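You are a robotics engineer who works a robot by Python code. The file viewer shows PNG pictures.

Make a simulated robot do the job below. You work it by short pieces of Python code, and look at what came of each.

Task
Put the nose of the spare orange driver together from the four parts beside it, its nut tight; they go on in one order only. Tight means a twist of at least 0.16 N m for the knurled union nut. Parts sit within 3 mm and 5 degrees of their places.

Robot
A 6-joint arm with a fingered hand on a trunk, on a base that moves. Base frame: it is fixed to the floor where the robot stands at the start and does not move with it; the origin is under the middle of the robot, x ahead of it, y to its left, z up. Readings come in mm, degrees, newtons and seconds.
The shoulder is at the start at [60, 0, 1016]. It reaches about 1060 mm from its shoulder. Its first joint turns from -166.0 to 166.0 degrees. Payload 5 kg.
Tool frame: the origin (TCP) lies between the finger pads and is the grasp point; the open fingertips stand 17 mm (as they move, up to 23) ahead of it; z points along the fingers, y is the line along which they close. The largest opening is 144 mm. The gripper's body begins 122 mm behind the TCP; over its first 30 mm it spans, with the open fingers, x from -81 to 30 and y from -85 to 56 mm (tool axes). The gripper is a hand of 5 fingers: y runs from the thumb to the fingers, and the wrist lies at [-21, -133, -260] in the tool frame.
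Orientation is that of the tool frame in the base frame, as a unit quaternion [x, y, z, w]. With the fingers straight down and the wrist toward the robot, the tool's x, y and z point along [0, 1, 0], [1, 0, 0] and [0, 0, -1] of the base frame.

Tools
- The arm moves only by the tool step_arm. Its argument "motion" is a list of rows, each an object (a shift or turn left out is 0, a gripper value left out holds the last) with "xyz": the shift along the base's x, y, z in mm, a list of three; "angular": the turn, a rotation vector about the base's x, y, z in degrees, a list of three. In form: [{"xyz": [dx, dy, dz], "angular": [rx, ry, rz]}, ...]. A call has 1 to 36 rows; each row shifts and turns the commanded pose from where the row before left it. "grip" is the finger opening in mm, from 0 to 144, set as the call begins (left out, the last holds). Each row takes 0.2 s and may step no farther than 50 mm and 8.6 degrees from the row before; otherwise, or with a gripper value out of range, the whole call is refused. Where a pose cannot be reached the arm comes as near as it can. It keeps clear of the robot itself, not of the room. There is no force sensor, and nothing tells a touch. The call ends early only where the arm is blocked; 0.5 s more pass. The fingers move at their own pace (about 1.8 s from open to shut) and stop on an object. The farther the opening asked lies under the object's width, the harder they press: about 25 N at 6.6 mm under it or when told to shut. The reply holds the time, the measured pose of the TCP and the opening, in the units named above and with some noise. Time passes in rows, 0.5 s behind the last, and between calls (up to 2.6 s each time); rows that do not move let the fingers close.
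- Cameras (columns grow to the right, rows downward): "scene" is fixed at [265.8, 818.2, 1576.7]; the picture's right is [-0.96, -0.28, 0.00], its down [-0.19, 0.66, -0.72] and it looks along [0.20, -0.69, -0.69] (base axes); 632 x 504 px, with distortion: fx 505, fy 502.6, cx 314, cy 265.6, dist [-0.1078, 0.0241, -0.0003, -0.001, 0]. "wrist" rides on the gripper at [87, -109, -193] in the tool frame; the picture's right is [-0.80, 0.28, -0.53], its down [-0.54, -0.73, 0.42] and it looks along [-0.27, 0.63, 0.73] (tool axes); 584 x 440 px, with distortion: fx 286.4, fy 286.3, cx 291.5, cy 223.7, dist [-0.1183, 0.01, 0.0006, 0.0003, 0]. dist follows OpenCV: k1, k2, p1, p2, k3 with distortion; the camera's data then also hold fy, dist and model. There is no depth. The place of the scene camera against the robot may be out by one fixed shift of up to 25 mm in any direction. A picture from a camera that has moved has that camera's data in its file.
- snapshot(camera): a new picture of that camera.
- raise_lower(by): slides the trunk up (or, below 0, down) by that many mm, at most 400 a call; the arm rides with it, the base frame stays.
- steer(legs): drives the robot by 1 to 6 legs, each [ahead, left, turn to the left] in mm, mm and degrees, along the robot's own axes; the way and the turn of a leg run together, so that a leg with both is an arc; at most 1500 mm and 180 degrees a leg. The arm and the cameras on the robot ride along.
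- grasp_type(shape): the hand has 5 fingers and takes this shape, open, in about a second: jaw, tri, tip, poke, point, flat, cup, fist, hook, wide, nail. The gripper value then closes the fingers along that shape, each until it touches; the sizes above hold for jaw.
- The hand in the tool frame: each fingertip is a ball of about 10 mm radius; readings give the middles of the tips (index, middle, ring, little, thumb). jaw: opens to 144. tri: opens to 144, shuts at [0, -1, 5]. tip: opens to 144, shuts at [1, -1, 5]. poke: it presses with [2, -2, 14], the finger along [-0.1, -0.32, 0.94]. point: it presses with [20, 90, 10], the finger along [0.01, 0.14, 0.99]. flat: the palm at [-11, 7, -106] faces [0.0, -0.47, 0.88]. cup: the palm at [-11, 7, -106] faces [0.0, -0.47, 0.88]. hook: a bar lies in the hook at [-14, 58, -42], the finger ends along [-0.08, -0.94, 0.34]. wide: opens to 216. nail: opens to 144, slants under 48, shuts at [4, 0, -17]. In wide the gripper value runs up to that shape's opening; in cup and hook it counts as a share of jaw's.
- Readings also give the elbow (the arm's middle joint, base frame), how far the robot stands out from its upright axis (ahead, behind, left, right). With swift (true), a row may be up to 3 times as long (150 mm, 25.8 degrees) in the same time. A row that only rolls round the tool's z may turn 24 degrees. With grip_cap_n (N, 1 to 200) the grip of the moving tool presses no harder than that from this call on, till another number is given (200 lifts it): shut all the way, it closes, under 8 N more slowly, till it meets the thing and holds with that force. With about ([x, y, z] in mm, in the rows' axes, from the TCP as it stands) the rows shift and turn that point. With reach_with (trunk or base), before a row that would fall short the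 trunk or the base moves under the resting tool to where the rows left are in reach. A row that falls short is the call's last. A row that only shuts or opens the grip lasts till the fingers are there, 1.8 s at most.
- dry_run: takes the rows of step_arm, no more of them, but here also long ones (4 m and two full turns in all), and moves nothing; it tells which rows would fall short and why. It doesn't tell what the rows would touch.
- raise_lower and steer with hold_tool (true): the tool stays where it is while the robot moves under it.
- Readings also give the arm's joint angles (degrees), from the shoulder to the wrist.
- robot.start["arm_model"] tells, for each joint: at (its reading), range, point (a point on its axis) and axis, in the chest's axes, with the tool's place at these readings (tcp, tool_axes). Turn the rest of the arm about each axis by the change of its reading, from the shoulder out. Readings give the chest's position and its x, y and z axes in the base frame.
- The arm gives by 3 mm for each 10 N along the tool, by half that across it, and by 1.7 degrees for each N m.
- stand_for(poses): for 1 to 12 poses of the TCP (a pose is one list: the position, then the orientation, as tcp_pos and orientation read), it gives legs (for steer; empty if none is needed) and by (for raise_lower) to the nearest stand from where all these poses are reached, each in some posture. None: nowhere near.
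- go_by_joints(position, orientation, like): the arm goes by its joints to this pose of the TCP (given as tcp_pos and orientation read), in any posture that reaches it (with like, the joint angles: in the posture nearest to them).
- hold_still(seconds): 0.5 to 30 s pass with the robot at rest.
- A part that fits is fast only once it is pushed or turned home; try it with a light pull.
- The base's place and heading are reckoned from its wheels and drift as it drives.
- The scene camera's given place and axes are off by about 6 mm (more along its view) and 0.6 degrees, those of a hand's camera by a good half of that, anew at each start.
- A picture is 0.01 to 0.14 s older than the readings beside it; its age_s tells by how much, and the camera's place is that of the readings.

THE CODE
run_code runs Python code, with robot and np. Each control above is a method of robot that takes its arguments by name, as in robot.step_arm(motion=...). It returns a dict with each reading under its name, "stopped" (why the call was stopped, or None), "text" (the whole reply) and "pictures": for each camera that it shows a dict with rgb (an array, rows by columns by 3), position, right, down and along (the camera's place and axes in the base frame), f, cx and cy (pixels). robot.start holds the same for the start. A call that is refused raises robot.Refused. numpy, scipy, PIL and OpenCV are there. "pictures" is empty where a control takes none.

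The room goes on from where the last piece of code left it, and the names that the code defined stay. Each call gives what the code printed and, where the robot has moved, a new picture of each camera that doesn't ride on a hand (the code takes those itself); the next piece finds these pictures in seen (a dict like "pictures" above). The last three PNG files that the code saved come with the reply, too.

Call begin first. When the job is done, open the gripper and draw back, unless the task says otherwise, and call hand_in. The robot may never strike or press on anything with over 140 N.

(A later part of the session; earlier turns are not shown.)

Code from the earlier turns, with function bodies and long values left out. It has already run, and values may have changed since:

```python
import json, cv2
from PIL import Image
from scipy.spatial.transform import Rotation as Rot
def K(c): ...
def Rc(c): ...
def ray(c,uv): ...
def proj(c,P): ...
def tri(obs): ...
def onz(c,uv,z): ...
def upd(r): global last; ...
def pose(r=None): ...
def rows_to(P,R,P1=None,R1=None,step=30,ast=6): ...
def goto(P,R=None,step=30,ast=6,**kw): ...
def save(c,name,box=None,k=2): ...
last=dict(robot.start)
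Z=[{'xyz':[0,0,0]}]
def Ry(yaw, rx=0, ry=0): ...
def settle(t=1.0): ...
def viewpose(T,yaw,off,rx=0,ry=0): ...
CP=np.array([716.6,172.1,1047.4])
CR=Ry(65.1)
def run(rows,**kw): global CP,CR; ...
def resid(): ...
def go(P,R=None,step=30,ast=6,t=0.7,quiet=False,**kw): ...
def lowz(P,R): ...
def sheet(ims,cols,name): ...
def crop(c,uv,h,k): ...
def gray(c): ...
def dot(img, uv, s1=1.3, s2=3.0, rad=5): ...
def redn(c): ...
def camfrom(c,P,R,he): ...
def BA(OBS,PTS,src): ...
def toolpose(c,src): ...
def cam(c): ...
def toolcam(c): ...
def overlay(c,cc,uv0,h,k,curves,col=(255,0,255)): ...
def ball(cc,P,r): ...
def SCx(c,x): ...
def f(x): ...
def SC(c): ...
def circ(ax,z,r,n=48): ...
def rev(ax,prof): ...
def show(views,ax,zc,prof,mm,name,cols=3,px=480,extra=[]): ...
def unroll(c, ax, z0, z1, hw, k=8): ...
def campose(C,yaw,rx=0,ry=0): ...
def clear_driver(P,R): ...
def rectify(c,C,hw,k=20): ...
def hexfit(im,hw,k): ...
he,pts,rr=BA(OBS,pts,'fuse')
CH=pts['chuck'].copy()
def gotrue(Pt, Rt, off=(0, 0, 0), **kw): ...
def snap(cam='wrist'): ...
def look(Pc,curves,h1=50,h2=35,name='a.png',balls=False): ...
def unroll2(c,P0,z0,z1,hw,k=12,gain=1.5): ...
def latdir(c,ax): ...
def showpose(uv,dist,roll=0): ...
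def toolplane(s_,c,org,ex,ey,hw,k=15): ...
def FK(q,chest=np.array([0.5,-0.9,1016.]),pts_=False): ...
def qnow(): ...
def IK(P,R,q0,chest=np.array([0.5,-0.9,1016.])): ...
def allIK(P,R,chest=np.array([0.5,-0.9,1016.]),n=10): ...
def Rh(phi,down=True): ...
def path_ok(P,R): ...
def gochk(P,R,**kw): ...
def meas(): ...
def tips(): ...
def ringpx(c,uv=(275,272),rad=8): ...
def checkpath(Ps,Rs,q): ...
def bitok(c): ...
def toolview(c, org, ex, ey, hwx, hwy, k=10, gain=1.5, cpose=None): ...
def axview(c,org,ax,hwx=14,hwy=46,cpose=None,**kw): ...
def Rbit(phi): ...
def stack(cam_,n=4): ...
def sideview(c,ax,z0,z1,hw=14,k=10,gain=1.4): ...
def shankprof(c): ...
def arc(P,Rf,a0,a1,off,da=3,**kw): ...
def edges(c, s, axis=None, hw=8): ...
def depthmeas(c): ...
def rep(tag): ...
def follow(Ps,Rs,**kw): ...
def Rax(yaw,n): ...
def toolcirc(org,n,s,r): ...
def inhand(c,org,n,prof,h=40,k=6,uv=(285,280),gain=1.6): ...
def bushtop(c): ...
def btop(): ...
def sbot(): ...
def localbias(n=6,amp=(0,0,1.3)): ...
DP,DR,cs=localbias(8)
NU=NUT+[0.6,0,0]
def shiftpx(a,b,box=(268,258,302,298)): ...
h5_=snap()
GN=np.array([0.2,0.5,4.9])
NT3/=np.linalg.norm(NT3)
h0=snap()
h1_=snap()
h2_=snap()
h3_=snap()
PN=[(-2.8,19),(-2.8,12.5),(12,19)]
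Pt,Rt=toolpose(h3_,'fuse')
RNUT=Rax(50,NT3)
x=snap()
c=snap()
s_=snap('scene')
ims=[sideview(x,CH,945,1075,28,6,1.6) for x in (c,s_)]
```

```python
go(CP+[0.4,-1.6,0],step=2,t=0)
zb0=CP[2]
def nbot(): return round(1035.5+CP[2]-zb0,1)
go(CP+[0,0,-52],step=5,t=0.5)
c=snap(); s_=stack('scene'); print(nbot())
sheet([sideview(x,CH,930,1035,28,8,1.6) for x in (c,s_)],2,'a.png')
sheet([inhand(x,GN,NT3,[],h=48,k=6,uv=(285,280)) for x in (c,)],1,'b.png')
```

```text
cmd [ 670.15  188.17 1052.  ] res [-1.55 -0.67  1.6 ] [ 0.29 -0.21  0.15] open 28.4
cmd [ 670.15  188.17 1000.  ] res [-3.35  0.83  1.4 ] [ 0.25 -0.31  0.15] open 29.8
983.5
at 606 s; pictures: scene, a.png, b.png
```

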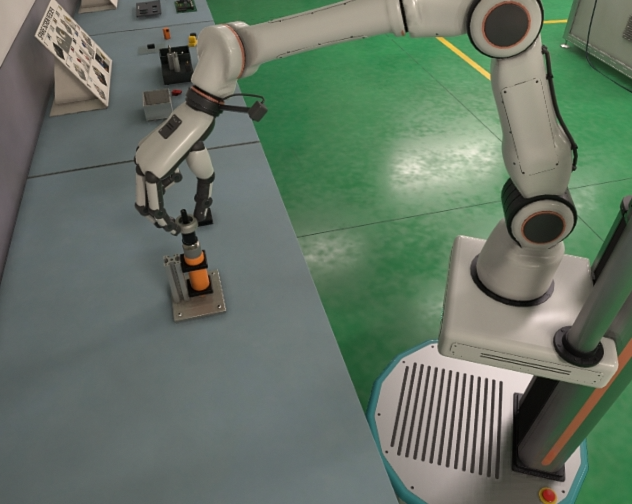

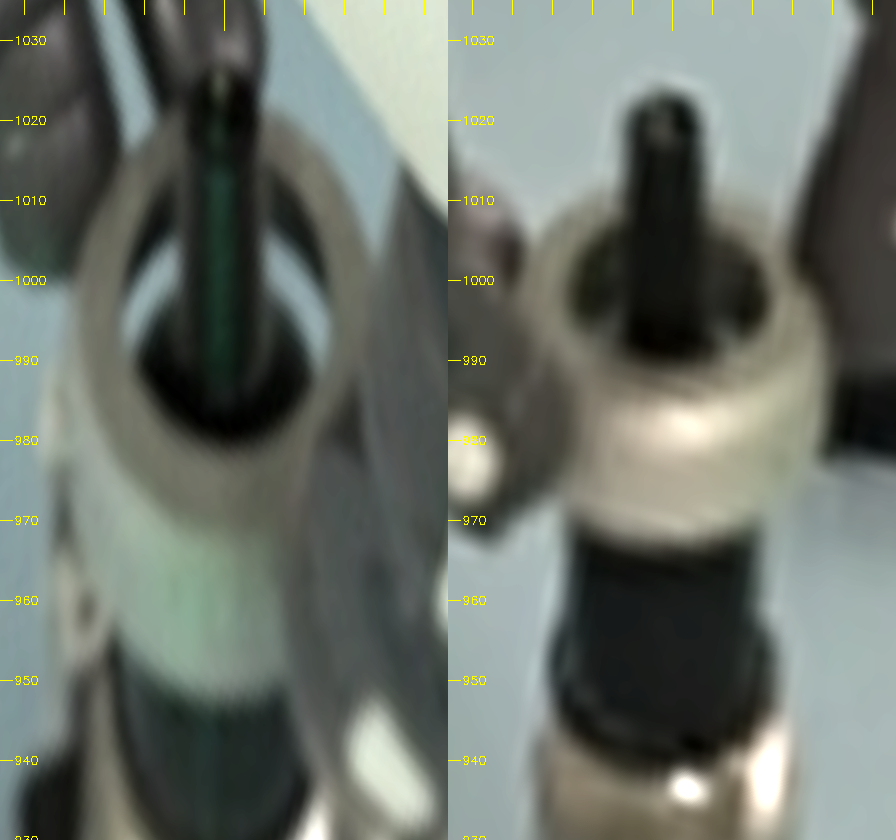

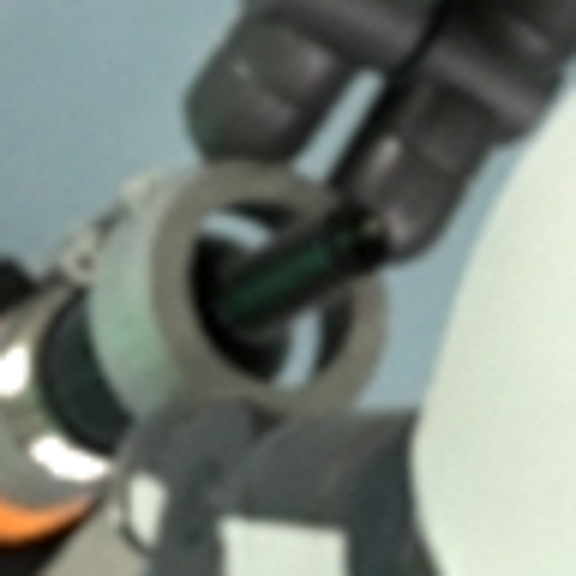

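```python
def turn_about(R,off,dxyz=(0,0,0),**kw):
    P=CP+CR.apply(off)+np.array(dxyz); go(P-R.apply(off),R,**kw)
NT4=np.array([-0.02,0.04,1]); NT4/=np.linalg.norm(NT4)
z_=CP[2]; turn_about(Rax(50,NT4)*DR.inv(),GN,(0.7,0.6,0),step=1,ast=0.8,t=0); zb0+=CP[2]-z_
Es=[]
for i in range(24):
    run([{'xyz':[0,0,-1.0]}]*2+Z); e_,c=meas(); Es.append(e_); base=np.mean(Es[:4],0); print(nbot(),e_,last['opening'])
    if i>3 and e_[2]-base[2]>1.8: break
    if nbot()<946: break
DP=base
c=snap(); s_=stack('scene'); print(nbot())
sheet([sideview(x,CH,915,1020,28,8,1.6) for x in (c,s_)],2,'a.png')
```

```text
cmd [ 670.98  188.92 1000.01] res [-2.78 -0.12  1.19] [ 0.42 -0.11  0.15] open 30.3
981.5 [-2.95  0.84  2.36] 30.3
979.5 [-2.7  -0.34  1.95] 30.3
977.5 [-2.94  0.68  1.37] 30.4
975.5 [-2.75 -0.59  1.75] 29.8
973.5 [-2.07  0.72  2.49] 29.8
971.5 [-2.82 -0.6   2.25] 29.8
969.5 [-3.53 -0.26  2.44] 29.0
967.5 [-3.01  0.21  1.4 ] 28.9
965.5 [-2.55  0.63  3.12] 27.1
963.5 [-2.68  0.52  4.38] 27.1
963.5
at 614 s; pictures: scene, a.png
```

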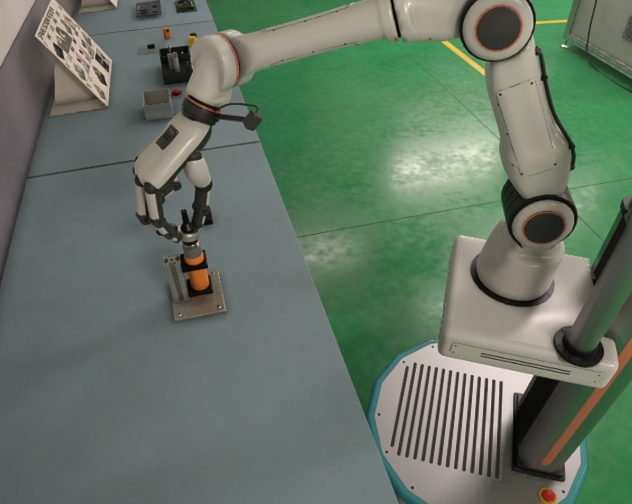

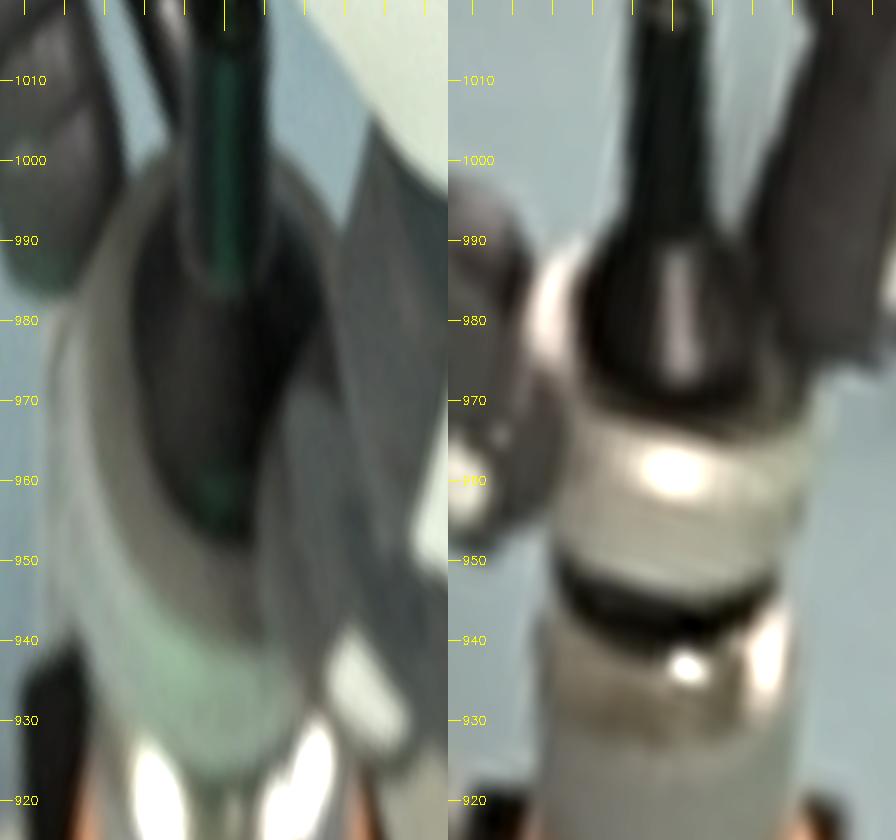

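```python
run([{'xyz':[0,0,0.8]}]*3+Z); print(meas()[0]-DP,last['fingertips'])
run(Z*4,grip=52); print(last['opening'])
go(CP+[0,0,12],step=3)
c=snap(); s_=stack('scene')
sheet([sideview(x,CH,915,1030,28,8,1.6) for x in (c,s_)],2,'a.png')
show([c,s_],CH,975,[(1019,5),(964,19),(949,19)],55,'b.png',cols=2,px=700)
```

```text
[ 0.37 -0.1   0.38] [[12.3, 25.3, 4.8], [-13.7, 22.9, 4.6], [-35.9, -6.0, -93.5], [-51.2, -8.2, -99.7], [-0.3, -21.5, 3.7]]
52.6
cmd [670.98 188.92 994.41] res [-3.58 -1.12  0.69] [ 0.38 -0.22  0.15] open 52.6
at 619 s; pictures: scene, a.png, b.png
```

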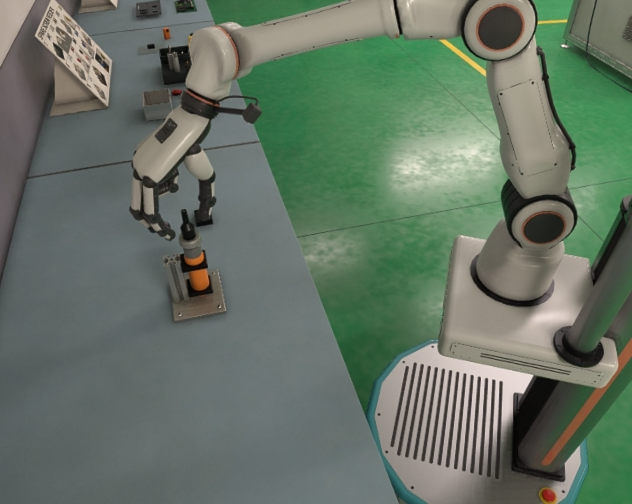

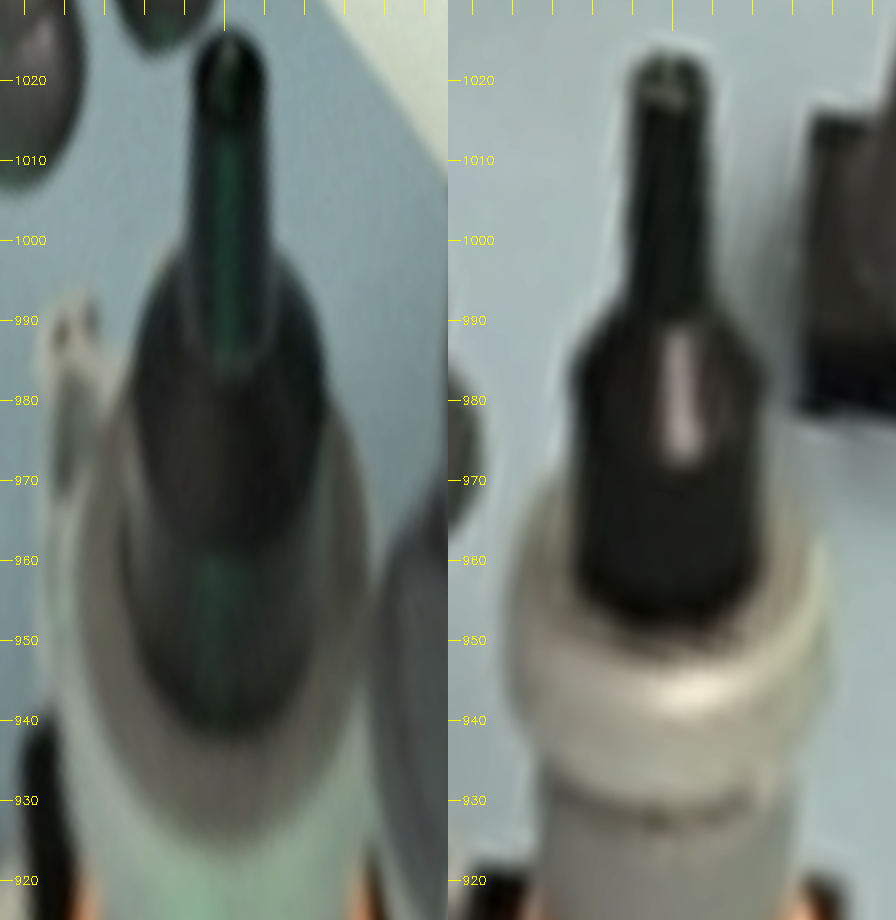

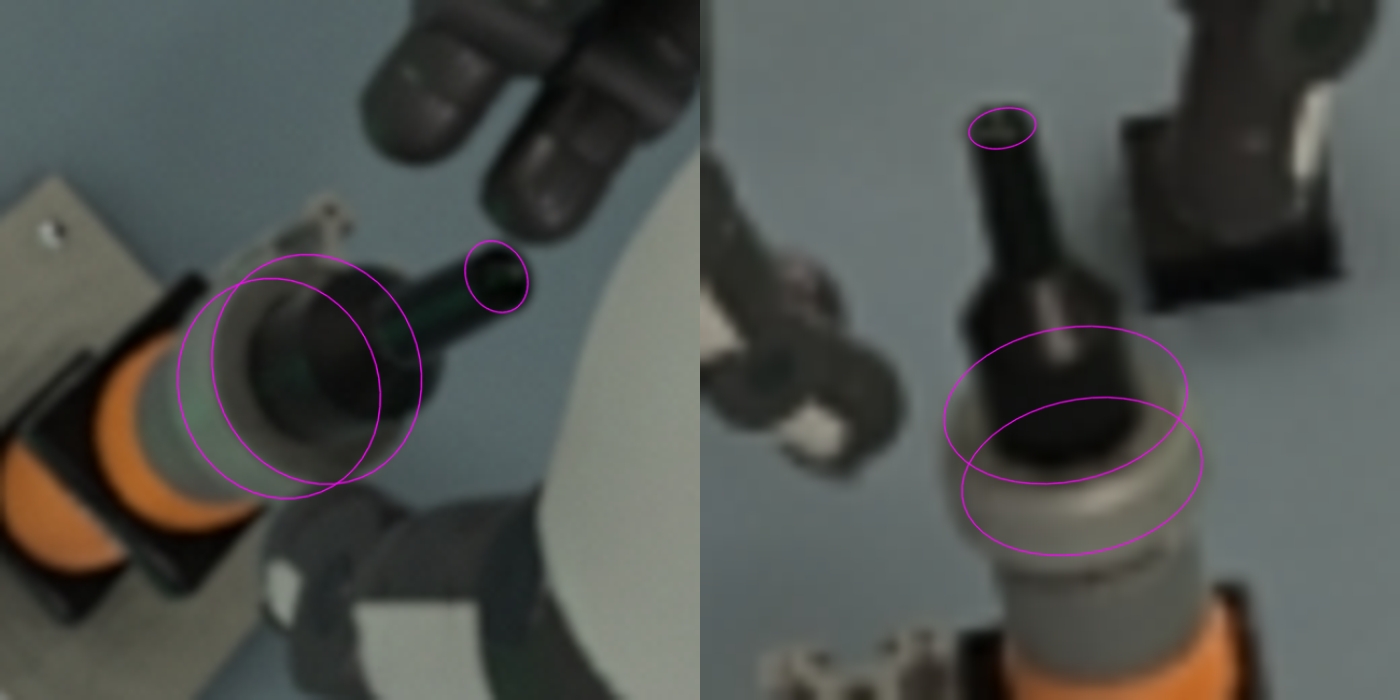

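```python
NG=np.array([-0.02,-0.025,1]); NG/=np.linalg.norm(NG)
def Rn(y): return Rax(y,NG)
q=qnow()
for y in (50,70,85,95,50,0,-30,-60,-75,-90):
    R=Rn(y); q,e_=IK(np.r_[CH[:2],952]-R.apply(GN),R,q); print(y,q.round(),round(e_,1))
```

```text
50 [ -7.  18.  95.  25.  51. -79.] 0.0
70 [  -5.   25.   85.   22.   70. -102.] 0.0
85 [  -5.   32.   76.   16.   85. -118.] 0.0
95 [  -5.   36.   69.   10.   95. -127.] 0.0
50 [ -7.  18.  95.  25.  51. -79.] 0.0
0 [-19.  11. 105. -32.  34.  28.] 0.0
-30 [-27.  16.  98. -58.  59.  65.] 0.0
-60 [-30.  27.  83. -66.  88.  78.] 0.0
-75 [-30.  33.  73. -70. 103.  81.] 0.0
-90 [-30.  40.  62. -74. 120.  81.] 0.0
at 619 s; pictures: none, as the robot has not moved
```

```python
DP=np.array([-3.3,0.0,1.3])
AXC=np.array([CH[0],CH[1]])
gotrue(np.r_[AXC,985],Rn(50),GN,step=3,ast=1.5)
arc(np.r_[AXC,985],Rn,50,80,GN,da=5)
def mouth(c):
    tc=toolcam(c); Pt,Rt=toolpose(c,'fuse'); Pm=Rt.inv().apply(np.r_[AXC,1019.3]-Pt)
    g=np.minimum(gray(c),60); d=dot(g,proj(tc,Pm)[0],s1=3.5,s2=8,rad=6); return d
CAL=[];ims=[];ys=list(range(80,-71,-15))
for i,y in enumerate(ys):
    if i: arc(np.r_[AXC,985],Rn,ys[i-1],y,GN,da=5)
    settle(0.5); e_,c=meas(); CAL.append((y,e_,c))
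    cc=camfrom(c,c['CP']+DP,Rot.from_quat(c['CQ'])*DR,he)
    ims.append(overlay(dict(c,rgb=np.clip(c['rgb']*1.8,0,255).astype(np.uint8)),cc,proj(cc,np.r_[AXC,990])[0],45,4,rev(AXC,[(1019.3,5),(982,12),(959.5,19)])))
    print(y,e_-DP,resid()[1],qnow())
sheet(ims,4,'a.png')
```

```text
cmd [668.48 189.38 988.58] res [-2.38 -0.28  2.82] [-0.18 -0.25  0.15] open 52.5
80 [1.36 0.64 0.93] [ 0.28  0.16 -0.06] [  -4.4   28.1   75.8   15.3   84.4 -111.1]
65 [1.05 0.53 1.64] [ 0.47 -0.11  0.18] [ -5.1  21.9  85.   20.4  69.7 -95.5]
50 [ 0.35 -1.05  0.98] [ 0.14 -0.37  0.15] [ -6.9  16.5  92.4  21.4  55.6 -76.9]
35 [-0.1   0.07 -0.15] [-0.06 -0.48  0.  ] [ -9.8  12.3  98.   15.7  43.6 -53. ]
20 [0.28 1.38 1.14] [ 0.15 -0.57  0.07] [-13.6   9.7 101.2   0.3  36.1 -21.9]
5 [0.35 1.22 1.25] [-0.06 -0.34  0.14] [-17.8   9.  102.  -22.8  37.   12.5]
-10 [1.08 0.64 0.97] [ 0.12 -0.28 -0.11] [-22.   10.2 100.6 -41.8  45.3  39.3]
-25 [ 0.27 -0.01  0.32] [ 0.03 -0.48 -0.13] [-25.6  13.   97.1 -53.5  57.6  55.8]
-40 [0.68 0.76 0.49] [-0.14 -0.32  0.09] [-28.3  17.5  91.  -60.3  71.9  65.7]
-55 [0.25 1.73 0.53] [-0.23  0.09 -0.06] [-29.9  23.2  83.1 -65.2  87.1  71.6]
-70 [0.17 1.17 0.31] [-0.1  -0.18  0.2 ] [-30.3  29.2  74.3 -69.6 102.   75.4]
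at 638 s; pictures: scene, a.png
```

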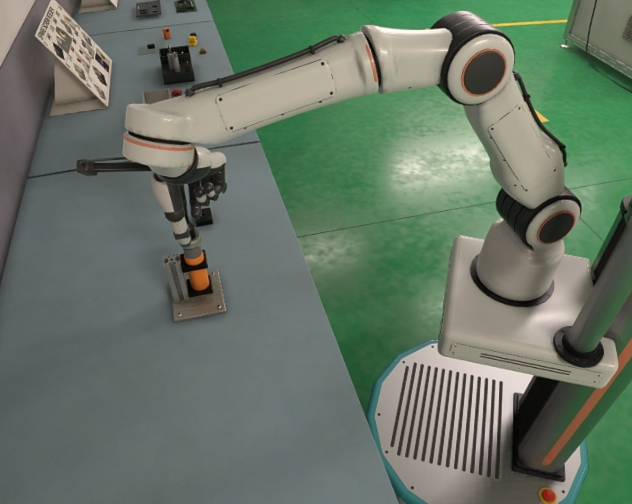

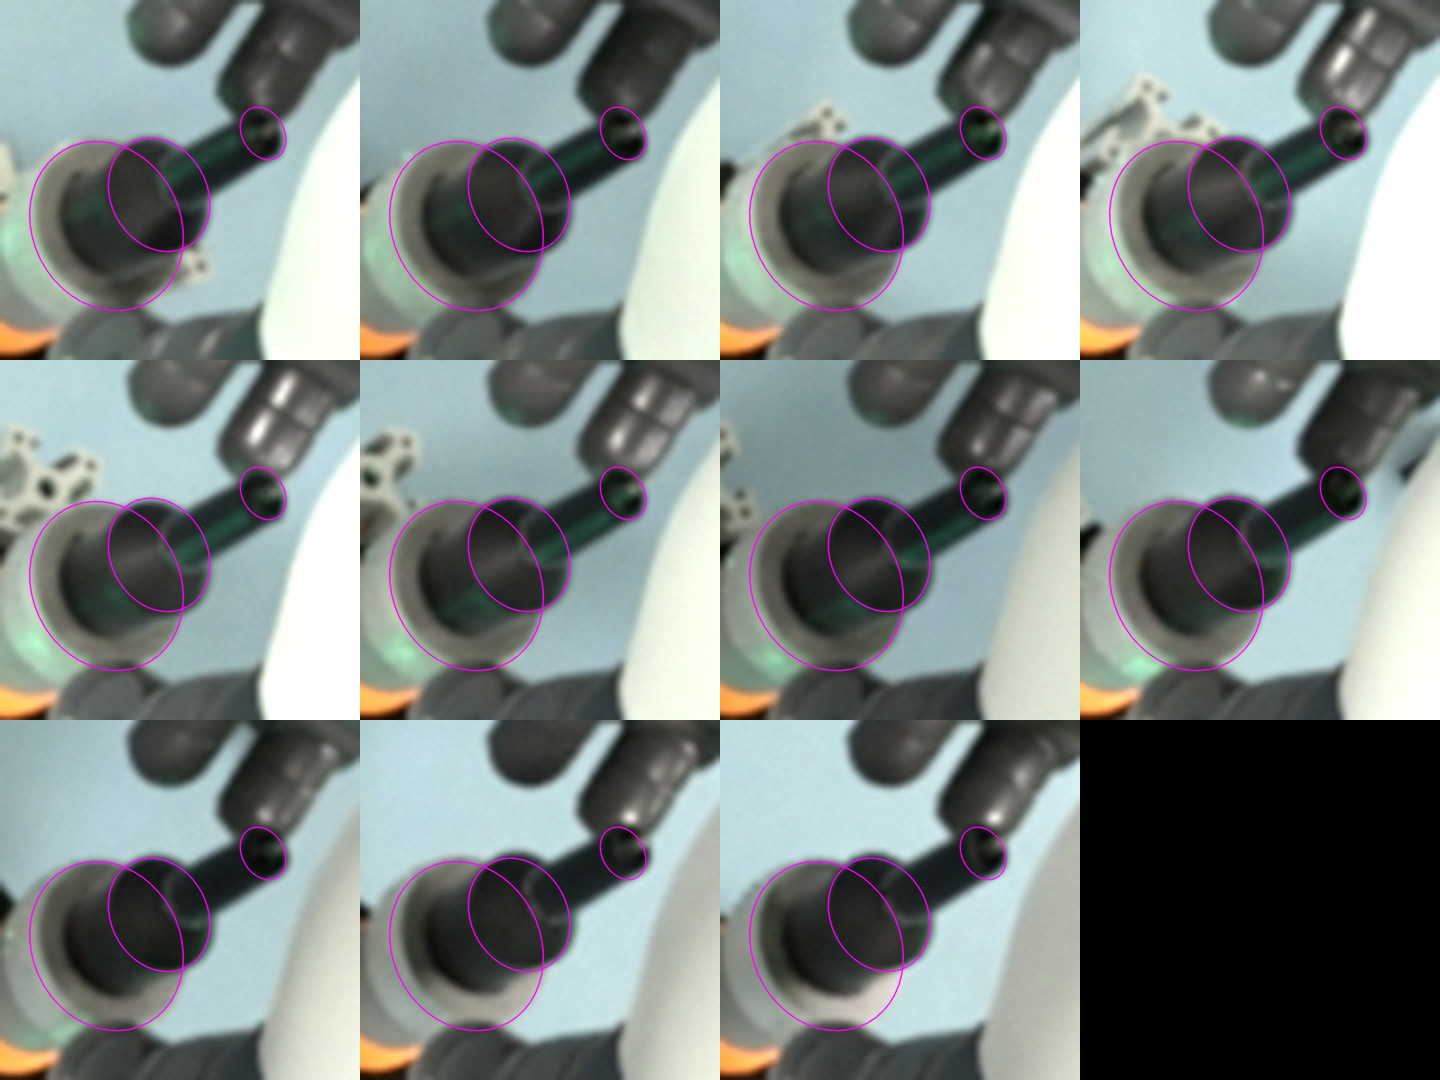

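```python
arc(np.r_[AXC,985],Rn,-70,80,GN,da=7.5)
ZN=952.0
run(Z,grip=46)
gotrue(np.r_[AXC,ZN],Rn(80),GN,step=5)
g0=snap()
run(Z*5,grip=0,grip_cap_n=10); print(last['opening'],last['fingertips'])
g1=snap(); s1_=stack('scene')
gotrue(np.r_[AXC,ZN-1.0],Rn(80),GN,step=1,quiet=True)
def fing(c):
    t=c['tips']; return np.r_[t[0][0],t[1][0],t[4][0]]
ST=[]
def stroke(y0,y1,z0,z1,dy=15,da=5,stop=None):
    ys=np.linspace(y0,y1,int(round(abs(y1-y0)/dy))+1); out=[]
    for i in range(1,len(ys)):
        z=z0+(z1-z0)*i/(len(ys)-1)
        arc(np.r_[AXC,z],Rn,ys[i-1],ys[i],GN,da=da); e_,c=meas(); out.append(c); c['yaw']=ys[i]
        a1=np.degrees((toolpose(c,'read')[1]*(CR*DR).inv()).as_rotvec())[2]; a2=np.degrees((toolpose(c,'cam')[1]*(CR*DR).inv()).as_rotvec())[2]
        print(round(ys[i]),e_-DP,'twist',round((a1+a2)/2,2),'tips x',fing(c),'open',last['opening'])
        if stop and stop(c): break
    return out
S1=stroke(80,-70,ZN-1.0,ZN-1.6)
PN2=[(-7.5,19),(7.5,19)]
sheet([inhand(x,GN,NG,PN2,h=45,k=4,uv=(287,275)) for x in [g0,g1]+S1],4,'a.png')
```

```text
cmd [668.83 189.38 955.58] res [-4.43  1.62  1.62] [ 0.15 -0.06  0.28] open 44.0
30.9 [[12.4, 23.8, 5.5], [-12.5, 24.4, 5.3], [-35.0, -7.8, -91.2], [-52.1, -8.7, -97.7], [-0.4, -28.4, 4.1]]
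65 [-0.79  1.79  0.39] twist 0.2 tips x [ 12.  -12.5  -0.4] open 31.9
50 [-0.19  1.93  0.67] twist 0.23 tips x [ 12.  -12.5  -0.4] open 30.5
35 [-0.41  1.72  0.57] twist 0.21 tips x [ 12.8 -12.5  -0.4] open 30.6
20 [0.59 2.03 0.59] twist 0.12 tips x [ 13.4 -12.5   0.9] open 31.3
5 [-0.24  1.7   1.6 ] twist -0.05 tips x [ 13.4 -12.5  -0.1] open 31.2
-10 [-0.37  2.3   1.1 ] twist -0.15 tips x [ 13.4 -12.   -0.1] open 31.6
-25 [-0.13  2.18  1.  ] twist 0.19 tips x [ 13.4 -12.   -0.1] open 31.9
-40 [0.12 1.83 1.08] twist 0.31 tips x [ 12.5 -12.    1.1] open 32.4
-55 [-0.34  1.78  1.04] twist 0.06 tips x [ 12.5 -12.    1.1] open 31.2
-70 [0.09 1.92 1.15] twist -0.11 tips x [ 12.5 -12.    1.1] open 32.5
at 664 s; pictures: scene, a.png
```

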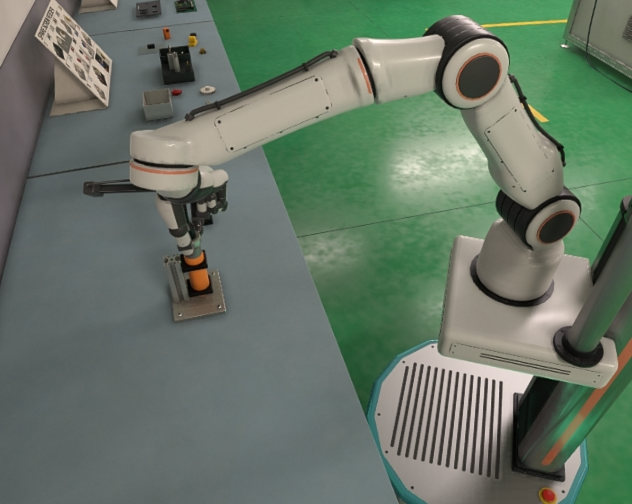

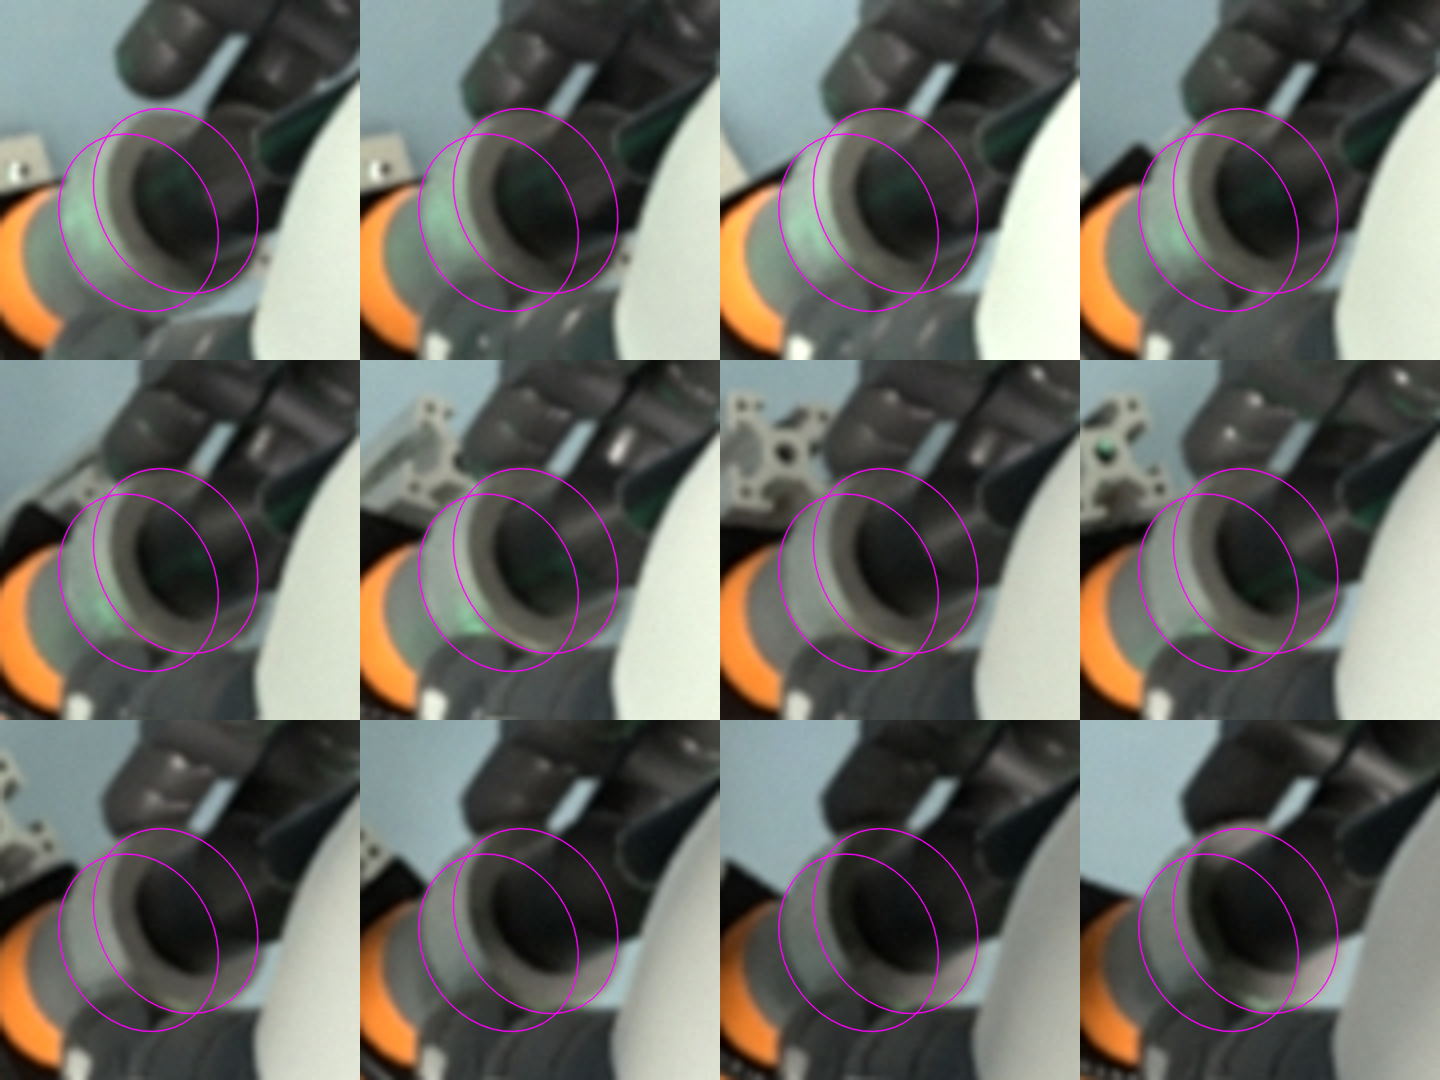

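```python
def regrip(z,cap=10,y0=-70,y1=80):
    run(Z*3,grip=46)
    arc(np.r_[AXC,z],Rn,y0,y1,GN,da=7.5); settle(0.5)
    g=stack('wrist'); s=stack('scene',8)
    return g,s
def nutprof(s):
    im=unroll(s,CH,915,975,8,10).astype(float).mean(2).mean(1); return 975-np.arange(len(im))/10,im
def plotprof(L,name):
    im=np.full((640,1200,3),255,np.uint8)
    for z in range(915,976,5): cv2.line(im,(int((z-915)*20),0),(int((z-915)*20),620),(225,225,225)); cv2.putText(im,str(z),(int((z-915)*20),635),0,0.4,(0,0,0))
    cols=[(0,0,0),(255,0,0),(0,160,0),(0,0,255),(200,0,200),(0,170,170),(200,130,0),(120,120,120)]
    for j,s in enumerate(L):
        z,pr=nutprof(s); cv2.polylines(im,[np.c_[(z-915)*20,620-pr*3].astype(np.int32)],False,cols[j%8],1,cv2.LINE_AA); cv2.putText(im,str(j),(10,20+15*j),0,0.5,cols[j%8])
    Image.fromarray(im).save(name)
AXC=np.array([CH[0],CH[1]+0.4])
g,s=regrip(ZN-0.5); GS_=[g]; SS=[s1_,s]
sheet([sideview(x,CH,910,1000,28,8,1.5) for x in SS],2,'a.png'); plotprof(SS,'b.png')
```

```text
at 675 s; pictures: scene, a.png, b.png
```

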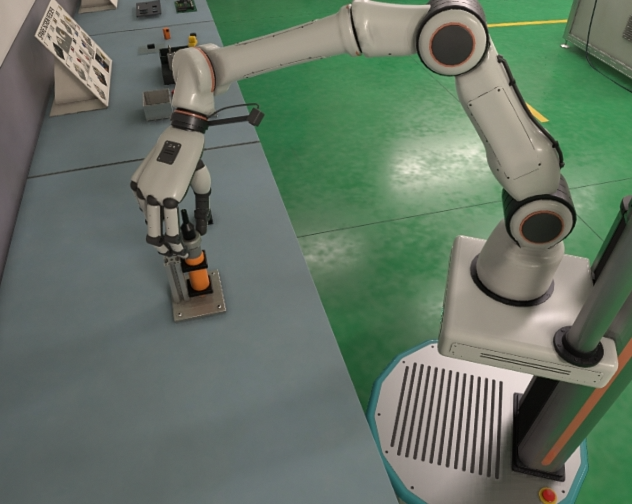

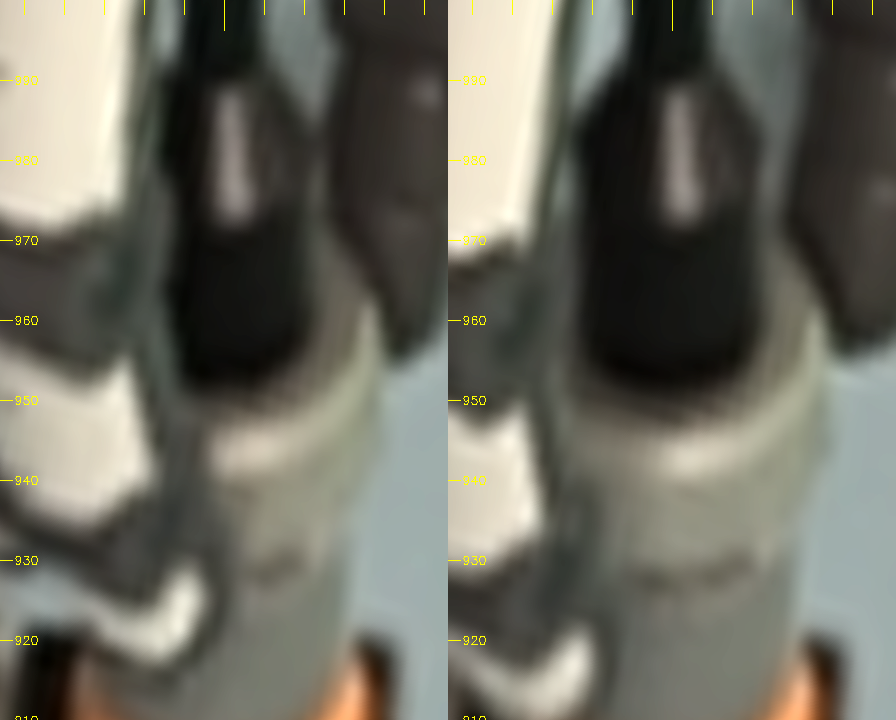

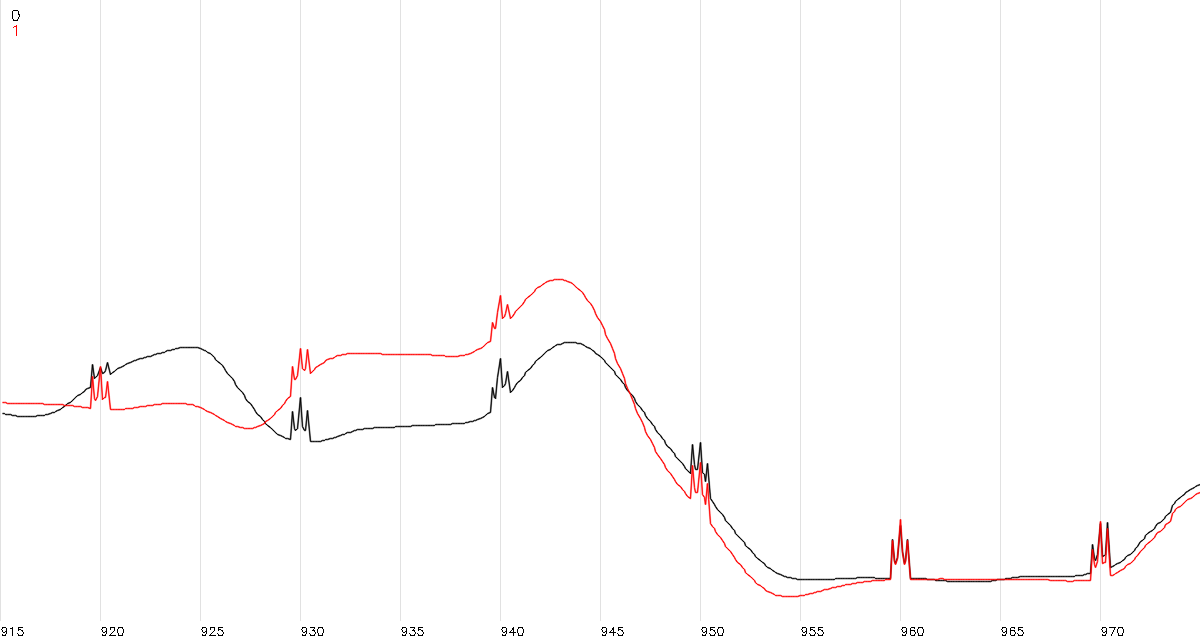

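```python
def nutprof(s):
    cc=cam(s); d=np.r_[CH[:2],0]-cc['position']; d[2]=0; d/=np.linalg.norm(d); a=np.array([d[1],-d[0],0])
    xs=np.arange(-2,8,0.2); zs=np.arange(975,915,-0.1); X,Zz=np.meshgrid(xs,zs)
    uv=proj(cc,np.r_[CH[:2],0]+X.reshape(-1,1)*a+Zz.reshape(-1,1)*np.array([0,0,1.])).reshape(*X.shape,2).astype(np.float32)
    return zs,cv2.remap(gray(s).astype(np.float32),uv[...,0],uv[...,1],cv2.INTER_CUBIC).mean(1)
def nutz(s):
    z,p_=nutprof(s); m=(z>935)&(z<950); zp=z[m][p_[m].argmax()]; hi=p_[m].max(); lo=p_[(z>952)&(z<965)].min()
    m2=(z>zp)&(z<960); ze=z[m2][np.abs(p_[m2]-(lo+0.3*(hi-lo))).argmin()]; return round(zp,1),round(ze,1)
print([nutz(x) for x in SS])
def twisted(c): 
    f_=fing(c); return abs((f_[0]+f_[1])/2-f_[2]-0.2)>3.0
for k in range(2):
    run(Z*5,grip=0,grip_cap_n=10); g1=snap()
    S1=stroke(80,-70,ZN-1.2,ZN-1.9,dy=25,stop=twisted)
    if twisted(S1[-1]): break
    ZN-=0.5
    g,s=regrip(ZN-0.5); GS_.append(g); SS.append(s); print('nut',nutz(s))
plotprof(SS,'b.png')
sheet([inhand(x,GN,NG,[],h=45,k=4,uv=(287,275)) for x in [g1]+S1],4,'a.png')
```

```text
[(np.float64(943.6), np.float64(950.3)), (np.float64(943.0), np.float64(949.3))]
55 [-0.61  2.88  1.04] twist 0.09 tips x [ 12.5 -12.8  -0.2] open 30.4
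30 [-0.75  2.7   1.19] twist -0.07 tips x [ 12.9 -13.2  -0.4] open 30.3
5 [0.88 2.61 1.01] twist -0.1 tips x [ 12.9 -13.2   1. ] open 31.4
-20 [1.94 2.   1.02] twist 0.19 tips x [ 12.9 -13.2   0.5] open 31.5
-45 [0.82 1.57 0.79] twist 0.06 tips x [ 12.9 -13.2   0.5] open 30.7
-70 [1.94 1.44 0.36] twist 0.04 tips x [ 13.  -13.2  -0.2] open 30.8
nut (np.float64(942.1), np.float64(948.4))
55 [-1.8   4.2   0.07] twist -0.19 tips x [ 12.8 -12.3  -0.6] open 29.5
30 [-0.86  4.49  0.64] twist 0.11 tips x [ 11.4 -13.2  -0.3] open 29.1
5 [0.28 3.59 1.15] twist -0.0 tips x [ 12.7 -13.2   0.2] open 29.1
-20 [1.07 3.61 0.96] twist 0.1 tips x [ 12.7 -12.9   0.6] open 30.2
-45 [1.59 2.9  1.1 ] twist 0.01 tips x [ 12.7 -12.7   2.2] open 30.6
-70 [1.34 1.52 2.39] twist 0.05 tips x [ 13.8 -12.    2.2] open 30.1
nut (np.float64(941.9), np.float64(948.2))
at 717 s; pictures: scene, b.png, a.png
```

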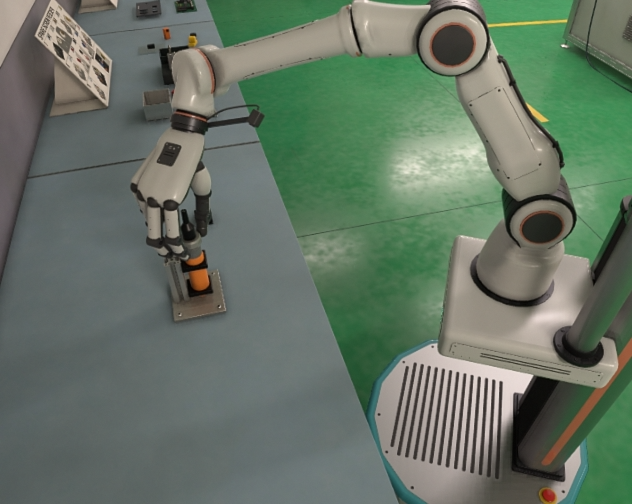

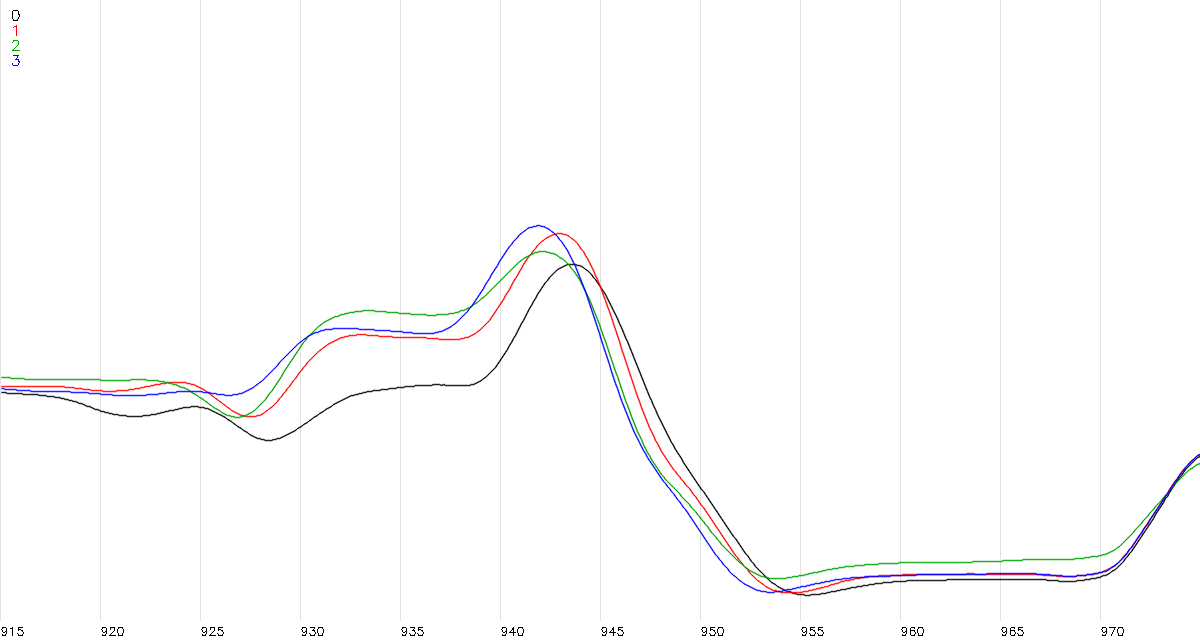

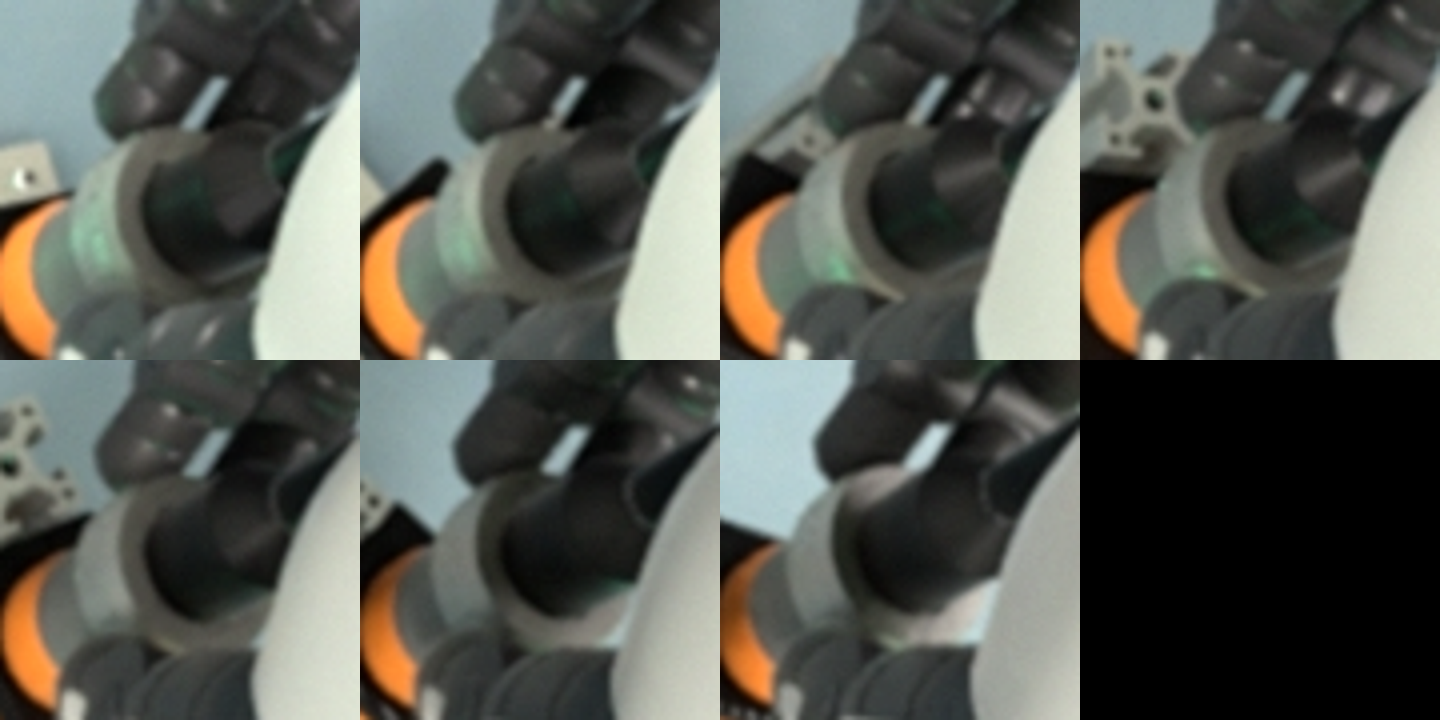

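```python
print(last['text'])
e,a,cs=localbias(6); print(DP,np.degrees(DR.as_rotvec()))
DP=e; DR=a; AXC=CH[:2].copy()
gotrue(np.r_[AXC,ZN],Rn(80),GN,step=2)
g=stack('wrist')
PN2=[(-7.0,19),(7.5,19),(-31,12)]
sheet([inhand(x,GN,NG,PN2,h=45,k=5,uv=(287,275)) for x in [g0]+GS_+[g]],3,'a.png')
```

```text
clock: 717.2
tcp_pos: [662.0, 195.1, 954.9]
orientation: [0.086, 0.996, 0.01, -0.01]
opening: 46.2
shape: tri
fingertips: [[11.7, 33.2, 6.2], [-13.3, 33.5, 5.8], [-35.0, -9.6, -79.5], [-51.7, -11.9, -87.8], [0.2, -34.5, 4.2]]
joint angles: [-5.1, 28.7, 0.0, 79.8, 17.9, 79.6, -112.2]
elbow: [261.1, 17.7, 1306.3]
trunk travel left (down, up): [-425.0, 165.0]
robot x, y, heading: [-2.2, -0.0, 0.1]
stands out: [757.0, 319.0, 319.0, 319.0]
chest position: [1.2, 1.1, 1016.1]
chest axes: [[1.0, 0.0, -0.0014], [0.0, 1.0, -0.0007], [0.0014, 0.0007, 1.0]]
bias [-7.08  5.4   1.  ] sd [0.67 0.71 0.46] ang [ 0.03  0.07 -0.23]
[-3.3  0.   1.3] [-0.42 -0.02 -0.04]
cmd [672.62 183.98 954.89] res [-7.12  5.32  2.11] [0.18 0.06 0.02] open 45.9
at 722 s; pictures: scene, a.png
```

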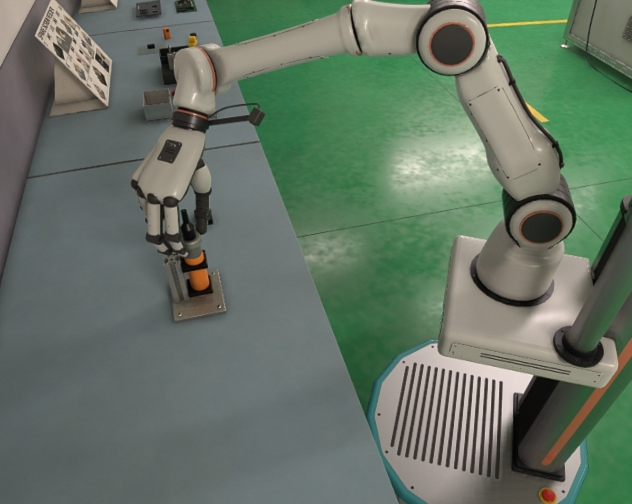

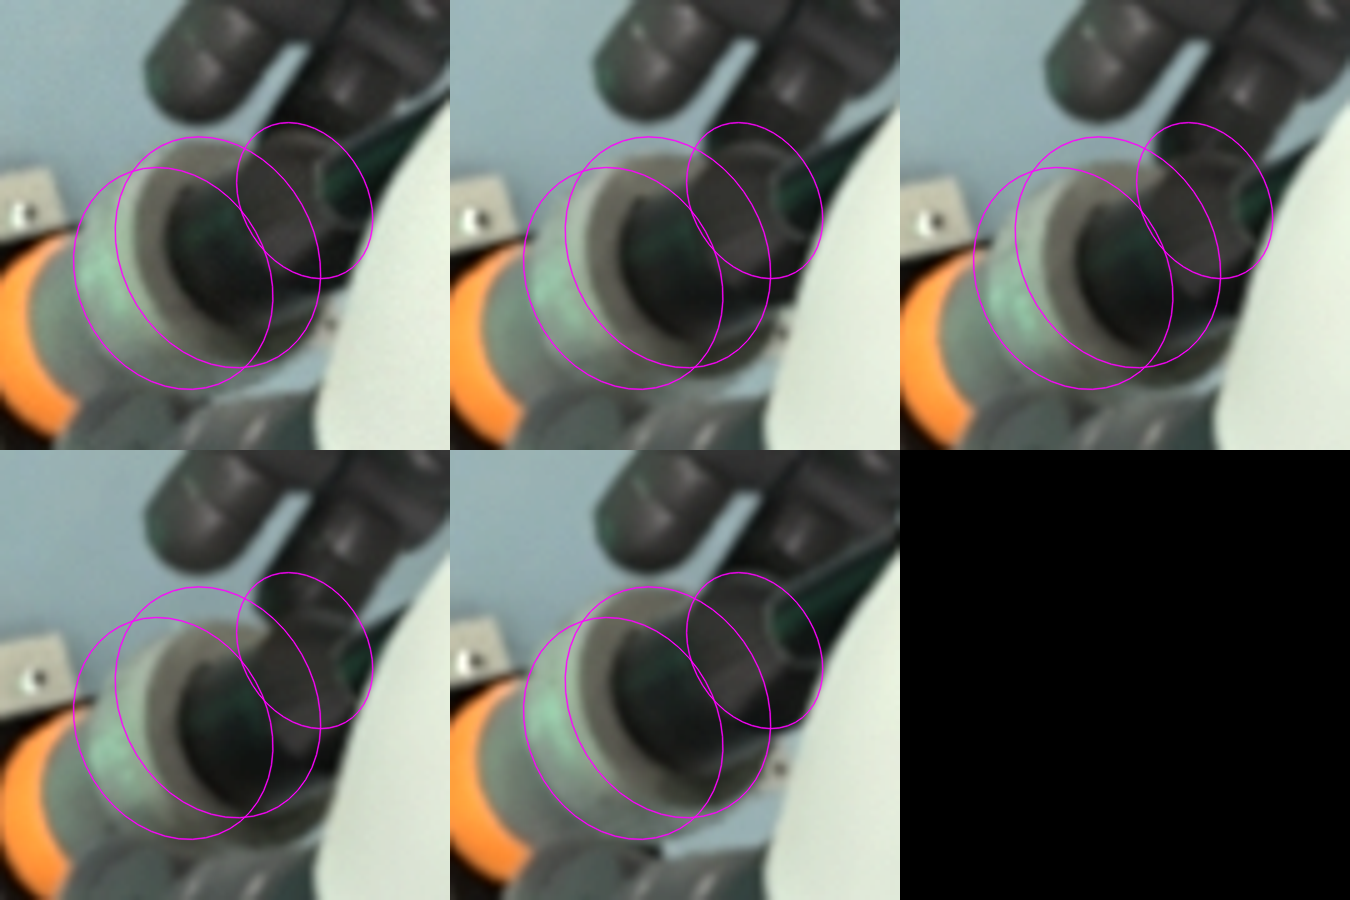

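```python
def regrip(z,y0=-70,y1=80):
    global DP,DR
    run(Z*3,grip=46)
    arc(np.r_[AXC,z],Rn,y0,y1,GN,da=5)
    DP,DR,cs=localbias(6)
    gotrue(np.r_[AXC,z],Rn(y1),GN,step=2,quiet=True)
    return stack('wrist'),stack('scene',8)
def twisted(c): 
    f_=fing(c); return abs((f_[0]+f_[1])/2-f_[2]-0.2)>2.5
ZN=950.8
for k in range(3):
    run(Z*5,grip=0,grip_cap_n=10); g1=snap()
    S1=stroke(80,-70,ZN-1.0,ZN-1.6,dy=25,stop=twisted)
    if twisted(S1[-1]): print('twist'); break
    ZN-=0.55
    g,s=regrip(ZN); GS_.append(g); SS.append(s); print('nut',nutz(s))
plotprof(SS,'b.png')
sheet([inhand(x,GN,NG,[],h=45,k=4,uv=(287,275)) for x in [g1]+S1],4,'a.png')
```

```text
55 [0.03 0.42 0.99] twist -0.26 tips x [ 11.9 -13.2  -0.4] open 32.8
30 [0.2  0.65 1.23] twist -0.05 tips x [ 11.9 -13.2  -0.4] open 33.4
5 [0.09 0.55 1.53] twist -0.39 tips x [ 11.9 -13.2  -0.4] open 33.4
-20 [0.72 0.51 0.76] twist 0.01 tips x [ 11.4 -13.6  -0.4] open 33.4
-45 [-0.39  0.67  1.36] twist -0.26 tips x [ 12.3 -11.8   0.4] open 32.6
-70 [-0.52  0.75  1.66] twist -0.17 tips x [ 11.3 -11.8   1.5] open 32.6
bias [-6.92  5.53  1.64] sd [0.72 0.68 0.57] ang [-0.05 -0.04  0.19]
nut (np.float64(941.4), np.float64(947.7))
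55 [-0.23 -0.01  1.28] twist -0.01 tips x [ 12.4 -11.8  -0.5] open 32.5
30 [-0.28  0.59  0.81] twist 0.48 tips x [ 12.4 -11.8  -0.5] open 32.5
5 [-0.   -0.09  0.58] twist 0.1 tips x [ 12.1 -12.4   0.6] open 31.8
-20 [0.31 0.03 0.55] twist 0.02 tips x [ 12.1 -11.8   0.6] open 32.1
-45 [0.38 0.52 0.31] twist 0.38 tips x [ 12.1 -11.8   0.1] open 32.1
-70 [-0.    0.92  0.73] twist 0.35 tips x [ 12.1 -11.8   0.1] open 30.8
bias [-6.87  5.59  1.77] sd [0.75 0.9  0.47] ang [-0.2  -0.19  0.04]
nut (np.float64(940.9), np.float64(947.1))
55 [-0.14  0.77  1.18] twist -0.13 tips x [ 12.8 -12.9  -1.5] open 31.2
30 [-0.68  1.06  0.51] twist 0.19 tips x [ 12.8 -12.5  -1.5] open 31.1
5 [-0.83  0.2   0.87] twist 0.04 tips x [ 12.8 -13.2  -1.5] open 31.1
-20 [-0.31  0.95  0.66] twist -0.1 tips x [ 12.8 -13.2  -1.5] open 31.8
-45 [-0.31  0.62  0.14] twist -0.15 tips x [ 12.8 -13.2  -1.1] open 32.1
-70 [-0.05  0.07  0.92] twist -0.05 tips x [ 12.8 -13.2  -0.4] open 32.1
bias [-6.23  5.81  2.05] sd [0.48 0.75 0.63] ang [-0.19  0.01  0.1 ]
nut (np.float64(940.3), np.float64(946.1))
at 791 s; pictures: scene, b.png, a.png
```

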